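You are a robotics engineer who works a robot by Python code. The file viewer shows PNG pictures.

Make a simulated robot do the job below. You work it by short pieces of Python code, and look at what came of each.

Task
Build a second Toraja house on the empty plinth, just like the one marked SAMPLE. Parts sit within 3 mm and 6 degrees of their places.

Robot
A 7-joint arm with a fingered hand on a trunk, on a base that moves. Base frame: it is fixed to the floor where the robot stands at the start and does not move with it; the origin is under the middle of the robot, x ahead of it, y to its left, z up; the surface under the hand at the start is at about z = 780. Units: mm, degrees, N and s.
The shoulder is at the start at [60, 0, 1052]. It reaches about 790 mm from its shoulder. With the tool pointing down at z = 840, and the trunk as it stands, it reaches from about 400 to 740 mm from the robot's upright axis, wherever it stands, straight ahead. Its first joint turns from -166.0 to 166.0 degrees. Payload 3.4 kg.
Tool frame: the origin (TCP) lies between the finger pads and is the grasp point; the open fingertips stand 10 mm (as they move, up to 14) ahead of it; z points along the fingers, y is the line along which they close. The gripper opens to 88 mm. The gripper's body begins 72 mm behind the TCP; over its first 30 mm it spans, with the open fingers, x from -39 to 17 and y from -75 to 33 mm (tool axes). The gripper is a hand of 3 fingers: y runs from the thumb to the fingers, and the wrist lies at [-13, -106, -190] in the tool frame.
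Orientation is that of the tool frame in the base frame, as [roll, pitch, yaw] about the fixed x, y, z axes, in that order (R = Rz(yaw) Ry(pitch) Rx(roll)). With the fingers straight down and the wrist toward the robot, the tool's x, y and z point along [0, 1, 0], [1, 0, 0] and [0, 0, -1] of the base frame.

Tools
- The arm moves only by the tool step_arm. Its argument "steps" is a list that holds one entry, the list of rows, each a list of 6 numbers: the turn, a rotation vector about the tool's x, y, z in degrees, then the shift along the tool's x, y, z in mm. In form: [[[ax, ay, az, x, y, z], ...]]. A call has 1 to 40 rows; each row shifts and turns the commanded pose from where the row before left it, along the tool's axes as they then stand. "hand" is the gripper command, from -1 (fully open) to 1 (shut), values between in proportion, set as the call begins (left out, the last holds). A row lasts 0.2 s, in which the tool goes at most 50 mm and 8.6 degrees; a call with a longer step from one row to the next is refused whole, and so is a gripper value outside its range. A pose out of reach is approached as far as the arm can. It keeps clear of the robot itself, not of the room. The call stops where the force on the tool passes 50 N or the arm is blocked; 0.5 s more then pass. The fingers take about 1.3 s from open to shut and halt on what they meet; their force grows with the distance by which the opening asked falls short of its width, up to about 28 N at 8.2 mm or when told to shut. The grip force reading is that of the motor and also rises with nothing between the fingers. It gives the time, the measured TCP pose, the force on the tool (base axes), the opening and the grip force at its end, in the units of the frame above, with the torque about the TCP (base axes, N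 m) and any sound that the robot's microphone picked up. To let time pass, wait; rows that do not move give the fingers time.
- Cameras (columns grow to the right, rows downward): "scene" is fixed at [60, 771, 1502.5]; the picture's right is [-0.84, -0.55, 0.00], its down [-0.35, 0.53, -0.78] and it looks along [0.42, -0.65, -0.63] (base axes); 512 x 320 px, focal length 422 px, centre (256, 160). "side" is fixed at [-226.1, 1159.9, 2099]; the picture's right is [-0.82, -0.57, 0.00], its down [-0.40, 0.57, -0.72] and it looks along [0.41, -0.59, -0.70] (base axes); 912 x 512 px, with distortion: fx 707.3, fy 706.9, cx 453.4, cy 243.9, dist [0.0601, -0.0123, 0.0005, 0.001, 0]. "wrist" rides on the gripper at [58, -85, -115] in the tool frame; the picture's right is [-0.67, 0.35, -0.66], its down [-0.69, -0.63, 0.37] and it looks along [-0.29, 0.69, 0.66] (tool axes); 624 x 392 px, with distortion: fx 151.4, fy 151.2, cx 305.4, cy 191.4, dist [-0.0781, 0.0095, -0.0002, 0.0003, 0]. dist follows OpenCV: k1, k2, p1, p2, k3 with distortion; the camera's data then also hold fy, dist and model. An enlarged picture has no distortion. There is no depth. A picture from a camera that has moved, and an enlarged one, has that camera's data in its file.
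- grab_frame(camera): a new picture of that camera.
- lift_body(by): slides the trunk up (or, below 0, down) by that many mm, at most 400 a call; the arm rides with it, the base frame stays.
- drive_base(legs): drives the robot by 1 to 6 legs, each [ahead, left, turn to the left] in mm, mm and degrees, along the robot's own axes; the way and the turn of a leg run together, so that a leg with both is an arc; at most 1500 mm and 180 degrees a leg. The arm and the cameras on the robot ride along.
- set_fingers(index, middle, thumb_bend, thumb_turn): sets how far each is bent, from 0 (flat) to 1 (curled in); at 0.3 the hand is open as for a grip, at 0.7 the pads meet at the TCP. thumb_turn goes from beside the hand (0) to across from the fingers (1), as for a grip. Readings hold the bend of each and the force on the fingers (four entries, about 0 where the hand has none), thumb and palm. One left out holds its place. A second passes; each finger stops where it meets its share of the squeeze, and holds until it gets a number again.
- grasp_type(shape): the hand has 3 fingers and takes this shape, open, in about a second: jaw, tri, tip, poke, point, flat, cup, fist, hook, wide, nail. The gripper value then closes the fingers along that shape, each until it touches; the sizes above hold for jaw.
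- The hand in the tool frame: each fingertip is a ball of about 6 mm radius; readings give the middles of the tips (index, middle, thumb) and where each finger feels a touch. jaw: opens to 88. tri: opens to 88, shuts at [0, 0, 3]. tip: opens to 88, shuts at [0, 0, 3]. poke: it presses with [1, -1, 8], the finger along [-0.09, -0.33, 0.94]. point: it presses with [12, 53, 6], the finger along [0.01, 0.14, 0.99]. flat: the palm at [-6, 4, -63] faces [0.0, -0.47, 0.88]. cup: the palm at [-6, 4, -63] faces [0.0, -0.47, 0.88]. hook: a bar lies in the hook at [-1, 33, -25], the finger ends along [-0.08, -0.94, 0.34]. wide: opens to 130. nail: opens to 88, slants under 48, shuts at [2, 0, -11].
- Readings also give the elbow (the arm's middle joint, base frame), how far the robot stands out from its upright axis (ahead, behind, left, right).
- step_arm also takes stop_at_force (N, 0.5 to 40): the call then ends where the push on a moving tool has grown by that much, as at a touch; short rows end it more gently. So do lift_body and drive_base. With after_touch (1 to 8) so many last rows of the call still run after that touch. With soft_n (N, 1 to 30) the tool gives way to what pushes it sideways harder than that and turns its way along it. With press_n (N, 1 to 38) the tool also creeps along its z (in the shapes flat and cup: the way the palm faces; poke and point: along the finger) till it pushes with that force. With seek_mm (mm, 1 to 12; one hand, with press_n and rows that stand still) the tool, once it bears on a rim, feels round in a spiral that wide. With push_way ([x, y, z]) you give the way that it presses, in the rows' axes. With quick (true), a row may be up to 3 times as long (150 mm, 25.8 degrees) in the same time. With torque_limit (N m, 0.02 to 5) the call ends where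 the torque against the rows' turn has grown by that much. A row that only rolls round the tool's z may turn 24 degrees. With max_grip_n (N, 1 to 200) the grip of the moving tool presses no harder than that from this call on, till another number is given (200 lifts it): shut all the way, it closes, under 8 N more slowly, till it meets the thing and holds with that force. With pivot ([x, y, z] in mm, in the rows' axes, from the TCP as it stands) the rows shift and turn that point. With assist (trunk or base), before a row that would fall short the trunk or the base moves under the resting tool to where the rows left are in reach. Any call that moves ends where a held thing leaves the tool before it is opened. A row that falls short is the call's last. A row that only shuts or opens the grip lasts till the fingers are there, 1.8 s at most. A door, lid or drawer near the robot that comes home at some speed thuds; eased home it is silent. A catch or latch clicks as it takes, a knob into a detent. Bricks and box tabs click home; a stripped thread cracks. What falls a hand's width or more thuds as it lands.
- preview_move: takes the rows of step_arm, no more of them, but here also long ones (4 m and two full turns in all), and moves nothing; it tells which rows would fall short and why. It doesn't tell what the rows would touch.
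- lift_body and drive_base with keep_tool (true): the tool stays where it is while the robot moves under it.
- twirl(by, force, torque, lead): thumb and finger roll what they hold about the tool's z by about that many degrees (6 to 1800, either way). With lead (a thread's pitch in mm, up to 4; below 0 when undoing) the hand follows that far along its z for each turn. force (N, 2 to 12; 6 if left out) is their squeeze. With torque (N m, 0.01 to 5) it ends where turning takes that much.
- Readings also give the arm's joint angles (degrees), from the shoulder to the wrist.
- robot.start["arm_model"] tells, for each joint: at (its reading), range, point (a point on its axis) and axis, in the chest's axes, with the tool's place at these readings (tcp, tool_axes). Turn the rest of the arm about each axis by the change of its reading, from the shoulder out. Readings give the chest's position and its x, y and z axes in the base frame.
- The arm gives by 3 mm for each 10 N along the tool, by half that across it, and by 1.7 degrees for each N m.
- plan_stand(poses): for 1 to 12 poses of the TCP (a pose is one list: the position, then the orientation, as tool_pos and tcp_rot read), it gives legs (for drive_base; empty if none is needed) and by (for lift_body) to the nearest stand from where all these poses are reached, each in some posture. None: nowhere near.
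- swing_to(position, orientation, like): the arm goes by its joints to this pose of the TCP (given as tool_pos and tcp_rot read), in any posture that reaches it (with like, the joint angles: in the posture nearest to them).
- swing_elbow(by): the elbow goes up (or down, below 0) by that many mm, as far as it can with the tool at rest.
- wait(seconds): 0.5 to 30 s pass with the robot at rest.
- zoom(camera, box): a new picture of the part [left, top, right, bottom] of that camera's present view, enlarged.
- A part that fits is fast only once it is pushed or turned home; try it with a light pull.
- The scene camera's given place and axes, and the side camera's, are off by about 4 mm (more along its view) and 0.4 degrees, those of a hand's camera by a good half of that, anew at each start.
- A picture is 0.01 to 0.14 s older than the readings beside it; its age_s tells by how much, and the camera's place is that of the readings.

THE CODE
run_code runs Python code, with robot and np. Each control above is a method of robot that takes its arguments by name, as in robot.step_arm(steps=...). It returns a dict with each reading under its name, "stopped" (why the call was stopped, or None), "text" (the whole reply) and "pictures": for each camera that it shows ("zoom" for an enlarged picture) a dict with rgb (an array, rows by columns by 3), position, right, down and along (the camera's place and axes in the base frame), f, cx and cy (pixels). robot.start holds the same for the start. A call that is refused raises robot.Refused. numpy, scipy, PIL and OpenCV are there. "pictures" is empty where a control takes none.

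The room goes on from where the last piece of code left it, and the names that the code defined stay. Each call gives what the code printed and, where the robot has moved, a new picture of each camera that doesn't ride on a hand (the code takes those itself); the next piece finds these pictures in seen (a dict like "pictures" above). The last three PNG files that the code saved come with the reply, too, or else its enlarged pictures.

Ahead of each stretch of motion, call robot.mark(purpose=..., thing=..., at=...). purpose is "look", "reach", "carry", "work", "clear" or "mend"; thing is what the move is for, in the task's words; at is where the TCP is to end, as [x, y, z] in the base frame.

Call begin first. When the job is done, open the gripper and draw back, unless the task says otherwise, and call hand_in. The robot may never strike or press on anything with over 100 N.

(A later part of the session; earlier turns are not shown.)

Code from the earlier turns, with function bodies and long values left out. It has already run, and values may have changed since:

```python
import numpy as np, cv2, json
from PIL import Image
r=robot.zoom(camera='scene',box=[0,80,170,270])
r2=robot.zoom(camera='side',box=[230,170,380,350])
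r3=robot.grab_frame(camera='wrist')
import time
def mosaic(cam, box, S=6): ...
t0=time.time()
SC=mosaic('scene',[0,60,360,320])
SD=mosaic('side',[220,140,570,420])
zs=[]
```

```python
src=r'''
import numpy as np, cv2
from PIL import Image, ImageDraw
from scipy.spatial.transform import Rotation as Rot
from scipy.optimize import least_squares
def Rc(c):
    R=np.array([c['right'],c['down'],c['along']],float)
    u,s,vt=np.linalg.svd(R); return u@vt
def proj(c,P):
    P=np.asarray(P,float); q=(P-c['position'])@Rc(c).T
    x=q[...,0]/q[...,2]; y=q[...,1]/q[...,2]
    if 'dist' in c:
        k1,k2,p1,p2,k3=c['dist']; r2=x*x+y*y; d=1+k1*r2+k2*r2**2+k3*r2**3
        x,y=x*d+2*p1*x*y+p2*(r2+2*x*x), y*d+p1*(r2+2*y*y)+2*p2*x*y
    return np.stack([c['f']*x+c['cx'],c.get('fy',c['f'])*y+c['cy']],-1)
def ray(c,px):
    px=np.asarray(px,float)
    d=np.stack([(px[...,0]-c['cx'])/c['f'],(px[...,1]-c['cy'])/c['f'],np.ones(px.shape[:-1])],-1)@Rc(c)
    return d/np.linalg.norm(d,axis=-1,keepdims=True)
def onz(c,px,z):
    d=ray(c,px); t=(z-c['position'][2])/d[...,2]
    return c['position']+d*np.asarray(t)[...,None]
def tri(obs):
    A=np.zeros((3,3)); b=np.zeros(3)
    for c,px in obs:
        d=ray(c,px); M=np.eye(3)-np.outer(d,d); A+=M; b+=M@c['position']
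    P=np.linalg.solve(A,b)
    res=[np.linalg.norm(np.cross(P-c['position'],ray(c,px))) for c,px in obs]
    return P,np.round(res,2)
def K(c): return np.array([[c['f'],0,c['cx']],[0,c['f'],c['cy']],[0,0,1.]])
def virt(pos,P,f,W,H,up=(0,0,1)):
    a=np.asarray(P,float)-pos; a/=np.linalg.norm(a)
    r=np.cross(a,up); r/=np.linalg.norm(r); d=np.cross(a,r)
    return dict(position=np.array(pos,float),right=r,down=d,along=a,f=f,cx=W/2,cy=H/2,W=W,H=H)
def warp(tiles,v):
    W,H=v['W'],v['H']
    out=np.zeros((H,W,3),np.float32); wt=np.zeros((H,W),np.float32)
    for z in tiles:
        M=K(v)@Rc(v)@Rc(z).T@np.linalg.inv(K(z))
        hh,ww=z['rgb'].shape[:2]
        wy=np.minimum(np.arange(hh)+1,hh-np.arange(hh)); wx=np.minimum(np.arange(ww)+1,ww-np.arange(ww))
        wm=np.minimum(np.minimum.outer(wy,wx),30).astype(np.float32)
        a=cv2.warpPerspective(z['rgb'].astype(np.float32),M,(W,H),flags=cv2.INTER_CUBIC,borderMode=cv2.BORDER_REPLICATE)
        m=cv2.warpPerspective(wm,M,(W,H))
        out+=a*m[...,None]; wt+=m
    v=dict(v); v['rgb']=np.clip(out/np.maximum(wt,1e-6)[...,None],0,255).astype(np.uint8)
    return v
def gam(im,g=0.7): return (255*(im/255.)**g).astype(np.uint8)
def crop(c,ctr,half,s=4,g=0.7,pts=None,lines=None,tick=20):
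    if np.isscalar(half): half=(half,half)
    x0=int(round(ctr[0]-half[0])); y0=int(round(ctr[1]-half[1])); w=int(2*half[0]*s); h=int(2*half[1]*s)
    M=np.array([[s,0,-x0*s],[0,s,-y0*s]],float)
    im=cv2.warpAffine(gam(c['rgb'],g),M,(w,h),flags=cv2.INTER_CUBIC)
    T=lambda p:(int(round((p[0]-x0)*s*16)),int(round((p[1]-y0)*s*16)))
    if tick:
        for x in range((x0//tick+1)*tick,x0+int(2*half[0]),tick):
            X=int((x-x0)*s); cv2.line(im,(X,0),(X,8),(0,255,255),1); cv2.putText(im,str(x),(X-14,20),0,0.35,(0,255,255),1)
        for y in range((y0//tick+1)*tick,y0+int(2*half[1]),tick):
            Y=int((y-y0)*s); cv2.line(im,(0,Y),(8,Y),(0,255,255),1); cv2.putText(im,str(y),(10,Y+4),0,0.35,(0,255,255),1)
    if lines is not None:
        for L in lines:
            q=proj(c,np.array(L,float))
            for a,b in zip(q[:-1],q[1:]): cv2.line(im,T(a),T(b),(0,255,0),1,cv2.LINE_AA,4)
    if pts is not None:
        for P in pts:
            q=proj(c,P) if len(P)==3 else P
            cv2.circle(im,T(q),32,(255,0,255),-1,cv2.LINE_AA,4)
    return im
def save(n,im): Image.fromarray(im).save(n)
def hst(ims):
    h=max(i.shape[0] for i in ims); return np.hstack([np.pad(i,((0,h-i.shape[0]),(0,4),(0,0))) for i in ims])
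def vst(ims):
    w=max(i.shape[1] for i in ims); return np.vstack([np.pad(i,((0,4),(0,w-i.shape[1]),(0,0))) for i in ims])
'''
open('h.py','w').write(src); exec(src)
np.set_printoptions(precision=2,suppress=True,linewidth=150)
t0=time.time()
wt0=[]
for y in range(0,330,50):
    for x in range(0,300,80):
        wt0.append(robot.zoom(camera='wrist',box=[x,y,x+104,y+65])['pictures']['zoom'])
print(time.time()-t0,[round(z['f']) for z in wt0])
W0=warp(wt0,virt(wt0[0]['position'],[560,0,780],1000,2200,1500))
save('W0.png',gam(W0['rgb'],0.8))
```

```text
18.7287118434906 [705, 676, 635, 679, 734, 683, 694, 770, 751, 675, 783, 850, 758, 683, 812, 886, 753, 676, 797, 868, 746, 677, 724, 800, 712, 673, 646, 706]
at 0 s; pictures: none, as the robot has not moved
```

View /workdir/runs/start0/W0.png

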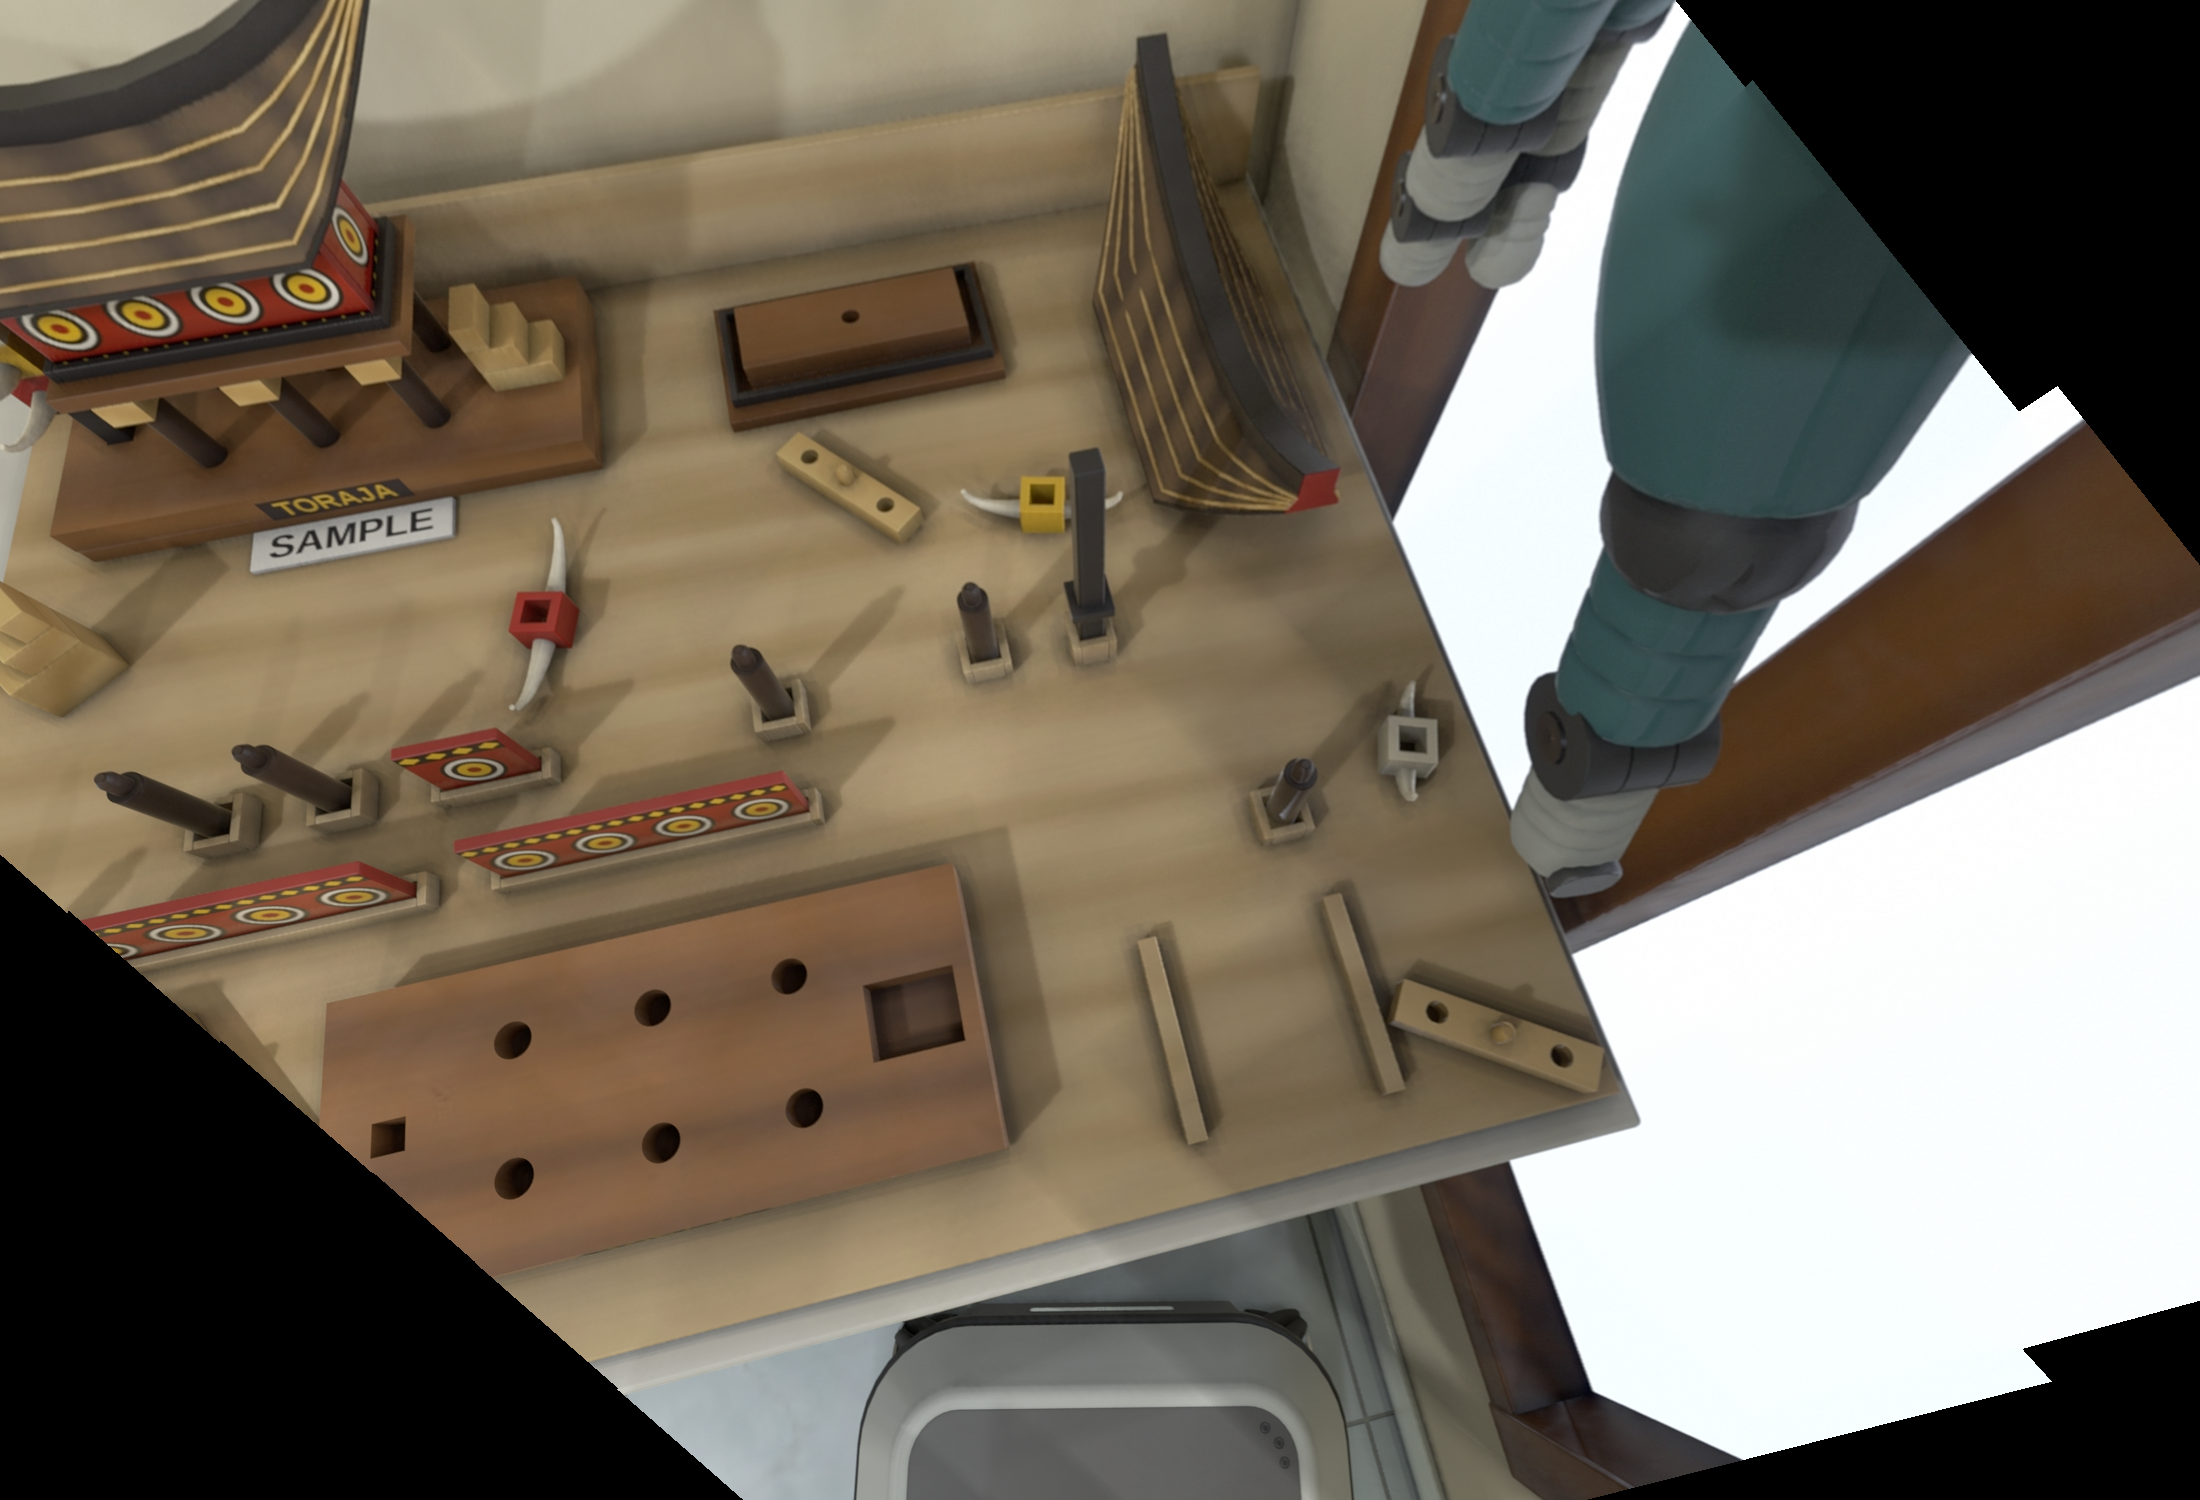

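```python
src2=r'''
from scipy.ndimage import map_coordinates, gaussian_filter
def fit_hole(c,ctr,rx,ry,it=3,dbg=False):
    g=gaussian_filter(c['rgb'][...,:].astype(float).mean(2)[max(0,int(ctr[1]-4*ry)):int(ctr[1]+4*ry),max(0,int(ctr[0]-4*rx)):int(ctr[0]+4*rx)],0.7)
    o=np.array([max(0,int(ctr[0]-4*rx)),max(0,int(ctr[1]-4*ry))])
    e=(np.array(ctr,float)-o,(2*rx,2*ry),0.)
    for k in range(it):
        th=np.linspace(0,2*np.pi,72,endpoint=False); a=np.radians(e[2]); R=np.array([[np.cos(a),-np.sin(a)],[np.sin(a),np.cos(a)]])
        d=(R@np.array([e[1][0]/2*np.cos(th),e[1][1]/2*np.sin(th)])).T
        w=0.4 if k==0 else 0.2
        s=np.linspace(1-w,1+w,61); P=np.array(e[0])+d[:,None,:]*s[None,:,None]
        v=map_coordinates(g,[P[...,1],P[...,0]],order=3,mode='nearest'); gr=np.gradient(v,axis=1); j=gr.argmax(1)
        pts=P[np.arange(72),j]; st=gr.max(1); keep=st>0.25*np.median(st)
        pts=pts[keep]
        for _ in range(2):
            e=cv2.fitEllipse(pts.astype(np.float32)); a=np.radians(e[2]); R=np.array([[np.cos(a),-np.sin(a)],[np.sin(a),np.cos(a)]])
            q=(pts-e[0])@R/(np.array(e[1])/2); r=np.abs(np.linalg.norm(q,axis=1)-1); pts=pts[r<max(2.5*np.median(r),0.03)]
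    return np.array(e[0])+o,e[1]
def adj(c,d):
    c=dict(c); R=Rc(c)@Rot.from_rotvec(np.radians(d[3:6])).as_matrix().T
    c['position']=c['position']+d[:3]; c['right'],c['down'],c['along']=R; return c
'''
open('h2.py','w').write(src2); exec(src2)
H={
'h1':[(1609,743,17,12),(1478,785,17,12),(789,976,18,18)],
'h2':[(1562,833,18,13),(1429,874,17,12),(652,1008,18,18)],
'h3':[(1512,931,19,14),(1378,967,18,13),(512,1040,18,18)],
'h4':[(1733,774,17,12),(1594,819,17,12),(804,1108,19,19)],
'h5':[(1690,866,18,13),(1547,910,17,12),(661,1143,19,19)],
'h6':[(1645,967,19,14),(1498,1005,18,13),(514,1178,19,20)],
'fl':[(942,470,10,6),(818,468,11,7),(850,317,9,7)],
'A1':[(1060,571,10,6),(941,582,10,7),(809,457,9,7)],
'A2':[(1174,546,10,6),(1054,557,10,7),(884,505,9,7)],
'B1':[(1935,458,10,6),(1833,476,10,7),(1437,1012,11,11)],
'B2':[(2014,420,10,6),(1920,434,10,7),(1561,1056,11,11)],
'C1':[(1271,1232,14,11),(1159,1230,12,9),None],
'C2':[(1423,1201,14,11),(1292,1208,12,9),None]}
cams0=[SC,SD,W0]; OBS={}
for k,v in H.items():
    o=[]
    for i,(c,h) in enumerate(zip(cams0,v)):
        if h is None: continue
        p,ax=fit_hole(c,h[:2],h[2],h[3]); o.append((i,p))
        print(k,i,p,np.round(ax,1),end=' | ')
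    OBS[k]=o
    print(tri([(cams0[i],p) for i,p in o]))
```

```text
h1 0 [1609.19  743.1 ] [24.2 35.9] | h1 1 [1478.46  784.58] [25.  34.4] | h1 2 [788.68 975.96] [33.3 37.9] | (array([448.1 , 129.4 , 814.52]), array([4.95, 5.62, 1.24]))
h2 0 [1562.37  833.1 ] [26.4 37.3] | h2 1 [1429.42  873.85] [26.1 35.2] | h2 2 [ 652.15 1007.54] [33.1 39.7] | (array([436.01, 183.08, 814.69]), array([4.94, 5.53, 1.18]))
h3 0 [1511.53  930.79] [28.7 38.9] | h3 1 [1378.23  967.07] [27.2 36. ] | h3 2 [ 512.27 1039.9 ] [33.  41.6] | (array([423.92, 236.75, 814.83]), array([4.94, 5.46, 1.14]))
h4 0 [1733.34  773.87] [24.8 36.5] | h4 1 [1594.72  819.29] [25.4 34.8] | h4 2 [ 803.92 1107.76] [35.8 40.9] | (array([397.23, 118.07, 814.69]), array([4.97, 5.86, 1.44]))
h5 0 [1691.05  866.41] [27.  38.1] | h5 1 [1547.8   909.95] [26.5 35.4] | h5 2 [ 660.6 1142.5] [35.7 43. ] | (array([385.15, 171.74, 814.89]), array([4.98, 5.74, 1.33]))
h6 0 [1645.    967.09] [29.5 39.6] | h6 1 [1498.74 1004.66] [27.7 36.4] | h6 2 [ 513.66 1178.14] [35.5 45.1] | (array([373.09, 225.4 , 815.02]), array([4.98, 5.65, 1.25]))
fl 0 [942.55 469.65] [11.9 21.8] | fl 1 [818.53 467.76] [14.1 21.9] | fl 2 [850.02 316.12] [12.6 17.8] | (array([806.78, 134.89, 811.05]), array([4.61, 4.64, 0.38]))
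A1 0 [1060.18  571.23] [12.6 21.2] | A1 1 [941.27 581.92] [14.  21.2] | A1 2 [809.12 456.37] [13.5 17.4] | (array([721.84, 152.03, 799.32]), array([4.74, 4.82, 0.6 ]))
A2 0 [1174.35  546.01] [12.4 20.3] | A2 1 [1054.26  556.71] [14.  20.8] | A2 2 [884.88 504.41] [14.1 17.8] | (array([690.99, 110.02, 799.19]), array([4.82, 5.01, 0.64]))
B1 0 [1935.13  457.38] [10.9 20.1] | B1 1 [1832.83  475.89] [13.1 20.5] | B1 2 [1436.8  1011.85] [20.2 23.4] | (array([ 432.76, -137.13,  800.55]), array([4.73, 6.69, 2.19]))
B2 0 [2013.99  419.56] [10.4 19.6] | B2 1 [1920.48  433.6 ] [12.7 20.2] | B2 2 [1561.6  1055.68] [20.  24.6] | (array([ 414.49, -185.12,  801.22]), array([4.57, 6.92, 2.51]))
C1 0 [1271.13 1232.45] [22.4 28.1] | C1 1 [1159.32 1230.14] [19.3 24.2] | (array([552.93, 237.79, 545.84]), array([1.32, 1.32]))
C2 0 [1422.98 1201.06] [22.1 27.8] | C2 1 [1292.11 1207.45] [19.1 24.5] | (array([712.53, -80.25, 110.24]), array([3.99, 3.99]))
at 0 s; pictures: none, as the robot has not moved
```

```python
src3=r'''
def TR(r): return np.array(r['tool_pos'],float),Rot.from_euler('xyz',r['tcp_rot'],degrees=True).as_matrix()
SIZE={'scene':(512,320),'side':(912,512),'wrist':(624,392)}
def zoomat(cam,P,S=6,cur=None):
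    c=cur if cur is not None else robot.start['pictures'][cam]
    W,Hh=SIZE[cam]; q=proj(c,P); w=W/S; h=Hh/S
    x=float(np.clip(q[0]-w/2,0,W-w)); y=float(np.clip(q[1]-h/2,0,Hh-h))
    return robot.zoom(camera=cam,box=[x,y,x+w,y+h])['pictures']['zoom']
'''
exec(src3)
p,R=TR(robot.start); tips=p+np.array(robot.start['fingertips'])@R.T; print(tips)
zA=zoomat('scene',tips.mean(0)); zB=zoomat('side',tips.mean(0))
save('a.png',crop(zA,(256,160),(256,160),3,pts=tips,tick=50))
save('b.png',crop(zB,(456,256),(256,200),3,pts=tips,tick=50))
save('c.png',crop(W0,(1550,550),(300,450),1.5,pts=tips,tick=50))
```

```text
[[ 510.31  -51.99 1112.89]
 [ 511.79  -65.69 1111.89]
 [ 411.5   -56.61 1114.01]]
at 0 s; pictures: a.png, b.png, c.png
```

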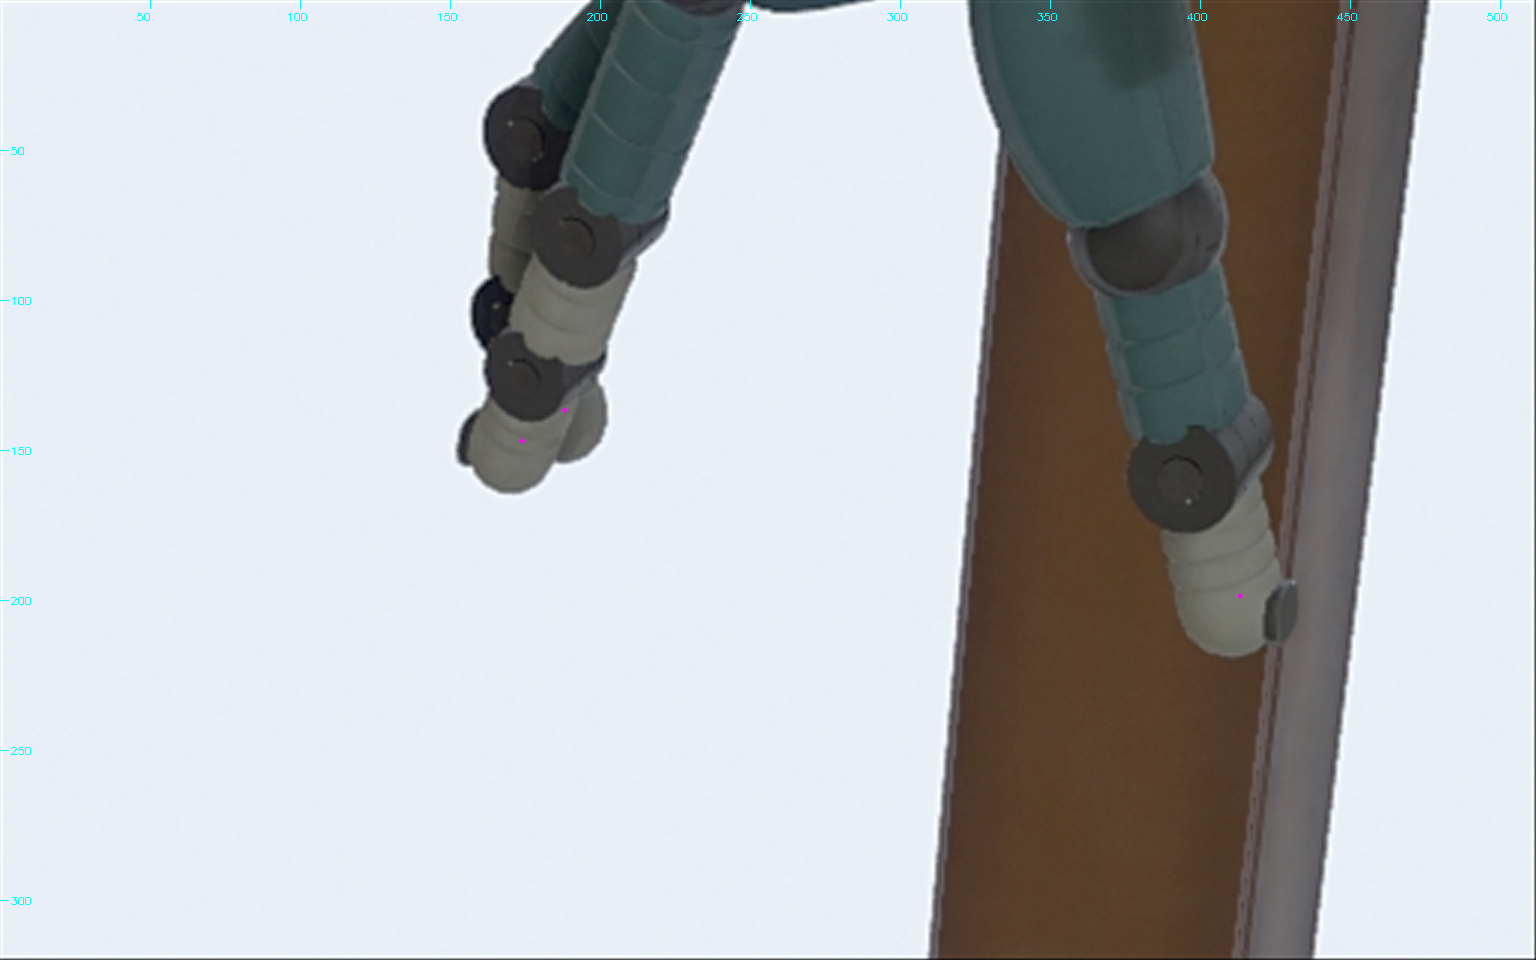

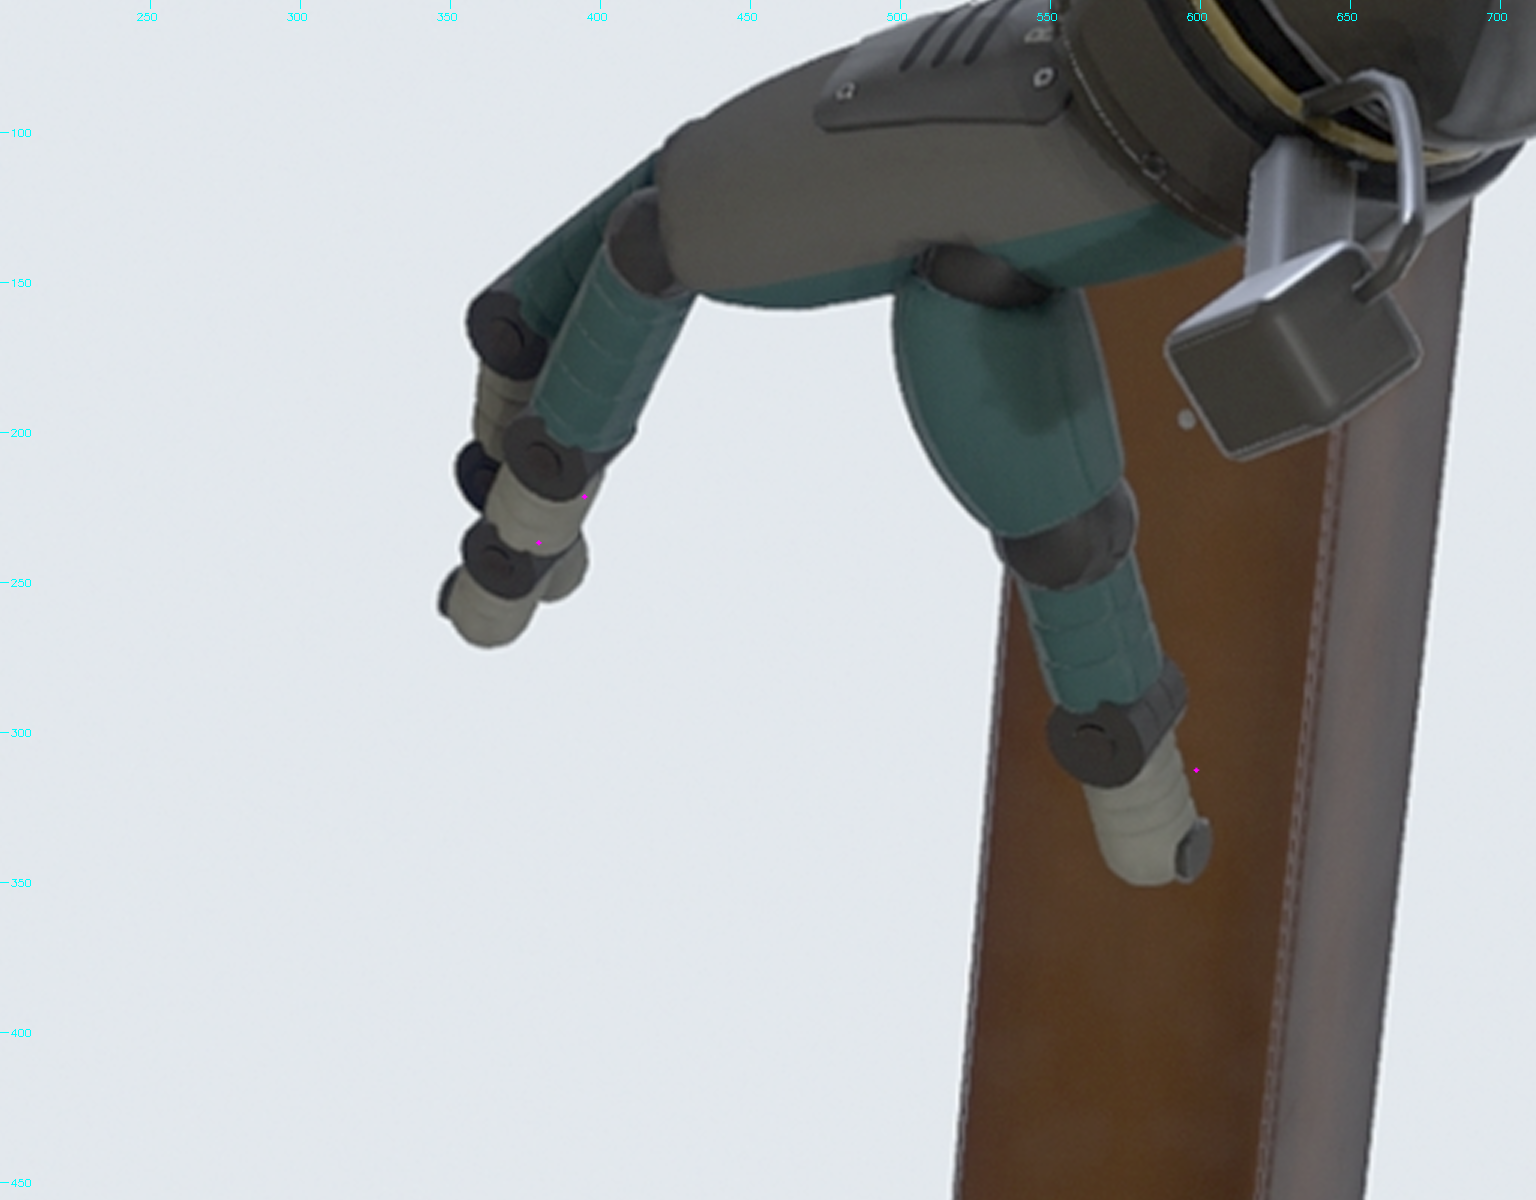

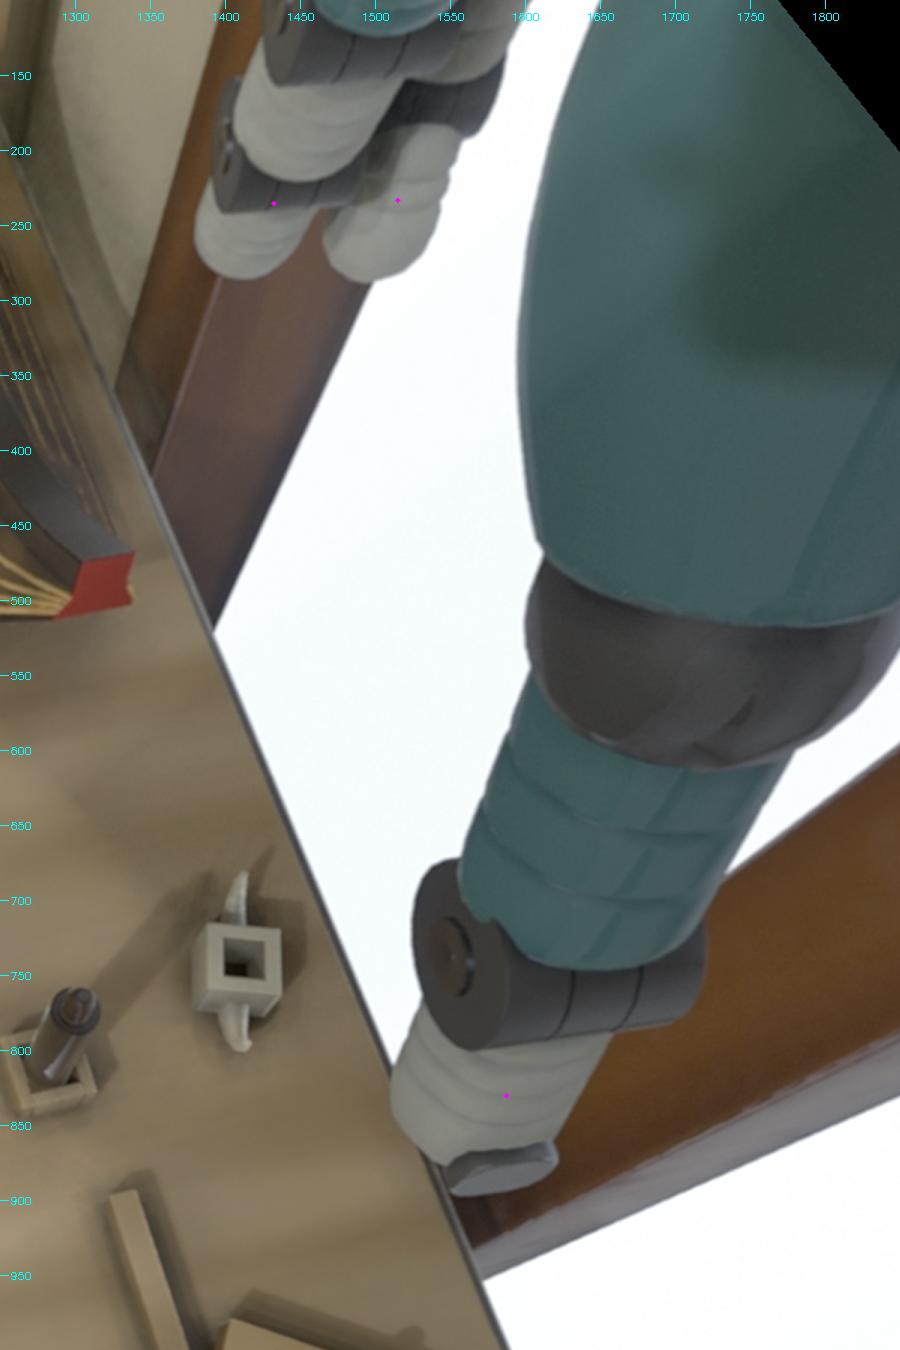

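```python
def reproj(z,px,c): return proj(c,z['position']+1000*ray(z,px))
man={'pc1':[(1595,619),(1467,653),(955,865)],'pc2':[(1859,681),(1724,726),(1009,1148)],'pc3':[(1354,1052),(1233,1073),(328,1003)],
'ptop':[(1438,246),(1327,273),(1086,460)],'rn1':[(1515,208),(1408,204),(1304,475)],'rn2':[(1527,200),(1420,197),(1339,468)],
'rf1':[(990,115),(859,71),(1137,38)],'rf2':[(1003,102),(873,58),(1166,35)],'sp1':[(875,686),(772,706),(584,441)],'sp2':[(472,1155),(460,1139),(50,536)],
'sr1':[(63,660),(190,737),None],'sr2':[(107,672),(227,747),None],'sr3':[(645,204),(588,275),None],'sr4':[(681,210),(623,283),None]}
SIG={k:0.3 for k in OBS}
for k,v in man.items():
    OBS[k]=[(i,np.array(p,float)) for i,p in enumerate(v) if p is not None]; SIG[k]=1.2
anch=[(0,reproj(zA,q,SC),t,2.) for q,t in zip([(170.7,150),(188,139.7),(409.7,202)],tips)]+[(1,reproj(zB,q,SD),t,2.) for q,t in zip([(363.3,257.7),(382,242.7),(582.3,334.7)],tips)]+[(2,np.array(q),t,6.) for q,t in zip([(1413.3,252.7),(1500,254),(1566.7,823)],tips)]
keys=list(OBS)
X0=np.array([tri([(cams0[i],p) for i,p in OBS[k]])[0] if len(OBS[k])==3 else onz(SC,OBS[k][0][1],800 if k[0]=='C' else 990) for k in keys])
def f(x):
    d=x[:18].reshape(3,6); X=x[18:].reshape(-1,3); cs=[adj(c,dd) for c,dd in zip(cams0,d)]
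    r=[(d/np.array([[4,4,4,.3,.3,.3],[4,4,4,.3,.3,.3],[2,2,2,.2,.2,.2]])).ravel()]
    for k,P in zip(keys,X):
        for i,p in OBS[k]: r.append((proj(cs[i],P)-p)/SIG[k])
    for i,p,P,s in anch: r.append((proj(cs[i],P)-p)/s)
    D=dict(zip(keys,X))
    for grp in (['h1','h2','h3','h4','h5','h6','pc1','pc2','pc3','sp1','sp2'],['A1','A2','B1','B2','C1','C2'],['rn1','rn2','rf1','rf2'],['sr1','sr2','sr3','sr4']):
        z=np.array([D[k][2] for k in grp]); r.append((z-z.mean())/0.2)
    return np.concatenate(r)
s=least_squares(f,np.r_[np.zeros(18),X0.ravel()],loss='soft_l1')
dcam=s.x[:18].reshape(3,6); print(dcam,s.cost)
cs=[adj(c,dd) for c,dd in zip(cams0,dcam)]; PT=dict(zip(keys,s.x[18:].reshape(-1,3)))
for k in keys: print(k,PT[k],[np.round(proj(cs[i],PT[k])-p,1) for i,p in OBS[k]])
for i,p,P,_ in anch: print(i,proj(cs[i],P)-p)
```

```text
[[-1.32  0.97 -1.48 -0.09 -0.22 -0.08]
 [-0.42 -0.7   0.85 -0.36  0.09 -0.01]
 [-1.63 -0.73  3.12 -0.06 -0.19 -0.01]] 44.971991321825925
h1 [446.48 126.59 820.12] [array([0., 0.]), array([-0. ,  0.1]), array([ 0.1, -0. ])]
h2 [434.47 180.1  820.07] [array([-0.,  0.]), array([-0. ,  0.1]), array([ 0.1, -0. ])]
h3 [422.45 233.63 820.02] [array([-0. ,  0.1]), array([ 0., -0.]), array([0., 0.])]
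h4 [395.85 115.24 820.05] [array([0.1, 0.1]), array([0.1, 0. ]), array([-0. , -0.1])]
h5 [383.84 168.75 820.04] [array([-0.,  0.]), array([0., 0.]), array([ 0., -0.])]
h6 [371.85 222.27 819.98] [array([-0.,  0.]), array([-0. , -0.1]), array([0. , 0.1])]
fl [802.97 132.54 818.32] [array([ 0., -0.]), array([-0. , -0.1]), array([-0. ,  0.1])]
A1 [718.63 149.47 806.24] [array([0., 0.]), array([-0.,  0.]), array([ 0.1, -0. ])]
A2 [687.88 107.63 806.19] [array([-0.1, -0. ]), array([0., 0.]), array([0., 0.])]
B1 [ 431.36 -139.71  806.11] [array([-0.1, -0. ]), array([ 0.1, -0.1]), array([-0. ,  0.1])]
B2 [ 413.35 -188.27  806.1 ] [array([0., 0.]), array([-0.1, -0.2]), array([-0. ,  0.1])]
C1 [420.95 381.37 806.17] [array([ 0.1, -0.1]), array([-0.1,  0.1])]
C2 [385.83 343.23 806.16] [array([ 0., -0.]), array([-0.,  0.])]
pc1 [493.16  62.65 819.92] [array([ 0.2, -0.6]), array([ 5.1, -0.2]), array([-3.5, -1.4])]
pc2 [380.62  37.28 819.9 ] [array([ 0.2, -1.3]), array([ 1. , -0.5]), array([-4.8, -0.3])]
pc3 [437.39 311.33 819.87] [array([-0.1, -2.3]), array([-0.1, -0.3]), array([-1.1,  0.6])]
ptop [611.82   3.41 934.66] [array([ 0.2, -1.1]), array([-0.3,  1.5]), array([ 0.2, -0. ])]
rn1 [630.59 -85.   901.57] [array([0.5, 4.3]), array([-0.7, 10.9]), array([ 2.1, -1.1])]
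rn2 [633.22 -98.63 901.49] [array([-0.2, -1.5]), array([-0.3,  0.7]), array([0.2, 0.5])]
rf1 [901.98 -23.64 901.49] [array([ 0.3, -0.8]), array([-0.3,  2.5]), array([ 0.3, -0.4])]
rf2 [904.75 -37.29 901.43] [array([ 1.9, -0.1]), array([-0. , -0.6]), array([-2. , -0.9])]
sp1 [718.58 261.02 819.94] [array([0.1, 0. ]), array([ 0.4, -0.4]), array([-0.7, -0.4])]
sp2 [661.16 509.68 819.95] [array([-0.4, -4.4]), array([-0.1,  0.3]), array([-0.3,  3.3])]
sr1 [ 724.19  536.45 1026.8 ] [array([0.1, 0.9]), array([-0.1, -1. ])]
sr2 [ 709.23  532.51 1026.77] [array([-0.7, -0.2]), array([ 1., -0.])]
sr3 [ 785.45  264.38 1026.79] [array([-0.3,  0.5]), array([ 0.4, -0.4])]
sr4 [ 770.76  260.15 1026.8 ] [array([-0.1,  0.5]), array([ 0.1, -0.4])]
0 [0.77 0.32]
0 [-2.42  0.46]
0 [ 0.94 -1.04]
1 [1.14 0.73]
1 [-2.26  0.47]
1 [0.76 0.28]
2 [ 5.52 -3.84]
2 [-0.45 -7.15]
2 [-0.69  5.66]
at 0 s; pictures: none, as the robot has not moved
```

```python
hs=np.array([PT[f'h{i}'] for i in range(1,7)])
O=hs.mean(0); bb=(hs[2]-hs[0]+hs[5]-hs[3]); bb[2]=0; bb/=np.linalg.norm(bb); aa=np.array([bb[1],-bb[0],0]); TH=np.degrees(np.arctan2(aa[1],aa[0]))
RT=np.array([aa,bb,[0,0,1]])
def toT(P): P=np.asarray(P,float); q=(P-O)@RT.T; q[...,2]=P[...,2]; return q
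def toB(q): q=np.asarray(q,float); P=q@RT+np.array([O[0],O[1],0]); return P
print(O,TH)
for k in keys: print(k,toT(PT[k]))
def T3(name,a=None,b=None,c=None):
    P,res=tri([(cc,p) for cc,p in zip(cs,(a,b,c)) if p is not None]); print(name,toT(P),res); return P
print()
for n,a,b,c in [('post1',(1713,361),(1604,379),(1303,764)),('post2',(1389,449),(1273,473),(971,588)),('post3',(1312,587),(1196,625),(738,650)),('post4',(1074,921),(986,953),(238,751)),('post5',(999,1027),(925,1047),(101,778))]: T3(n,a,b,c)
save('a.png',hst([crop(cs[0],(945,510),(175,135),3),crop(cs[1],(820,505),(175,145),3)]))
save('b.png',crop(cs[2],(860,390),(170,160),4))
save('c.png',hst([crop(cs[0],(1370,470),(150,245),3),crop(cs[2],(1050,570),(110,135),5)]))
```

```text
[409.16 174.43 820.04] 12.64729230720089
h1 [ 25.95 -54.85 820.12]
h2 [ 25.94  -0.01 820.07]
h3 [ 25.94  54.85 820.02]
h4 [-25.94 -54.84 820.05]
h5 [-25.95  -0.   820.04]
h6 [-25.93  54.85 819.98]
fl [ 375.09 -127.11  818.32]
A1 [296.5  -92.11 806.24]
A2 [ 257.34 -126.2   806.19]
B1 [ -47.12 -311.38  806.11]
B2 [ -75.32 -354.82  806.1 ]
C1 [ 56.81 199.34 806.17]
C2 [ 14.2  169.81 806.16]
pc1 [  57.49 -127.46  819.92]
pc2 [ -57.88 -127.58  819.9 ]
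pc3 [ 57.52 127.4  819.87]
ptop [ 160.3  -211.25  934.66]
rn1 [ 159.25 -301.62  901.57]
rn2 [ 158.84 -315.49  901.49]
rf1 [ 437.5  -301.17  901.49]
rf2 [ 437.22 -315.1   901.43]
sp1 [320.88  16.74 819.94]
sp2 [319.29 271.94 819.95]
sr1 [ 386.65  284.26 1026.8 ]
sr2 [ 371.2   283.69 1026.77]
sr3 [ 386.86    5.38 1026.79]
sr4 [ 371.6     4.46 1026.8 ]

post1 [  52.94 -274.6   860.27] [0.18 0.15 0.22]
post2 [ 164.68 -160.34  859.66] [0.16 0.28 0.38]
post3 [156.27 -59.86 860.32] [0.24 0.15 0.13]
post4 [156.29 139.51 860.46] [0.21 0.12 0.1 ]
post5 [156.51 191.29 860.37] [0.11 0.11 0.02]
at 0 s; pictures: b.png
```

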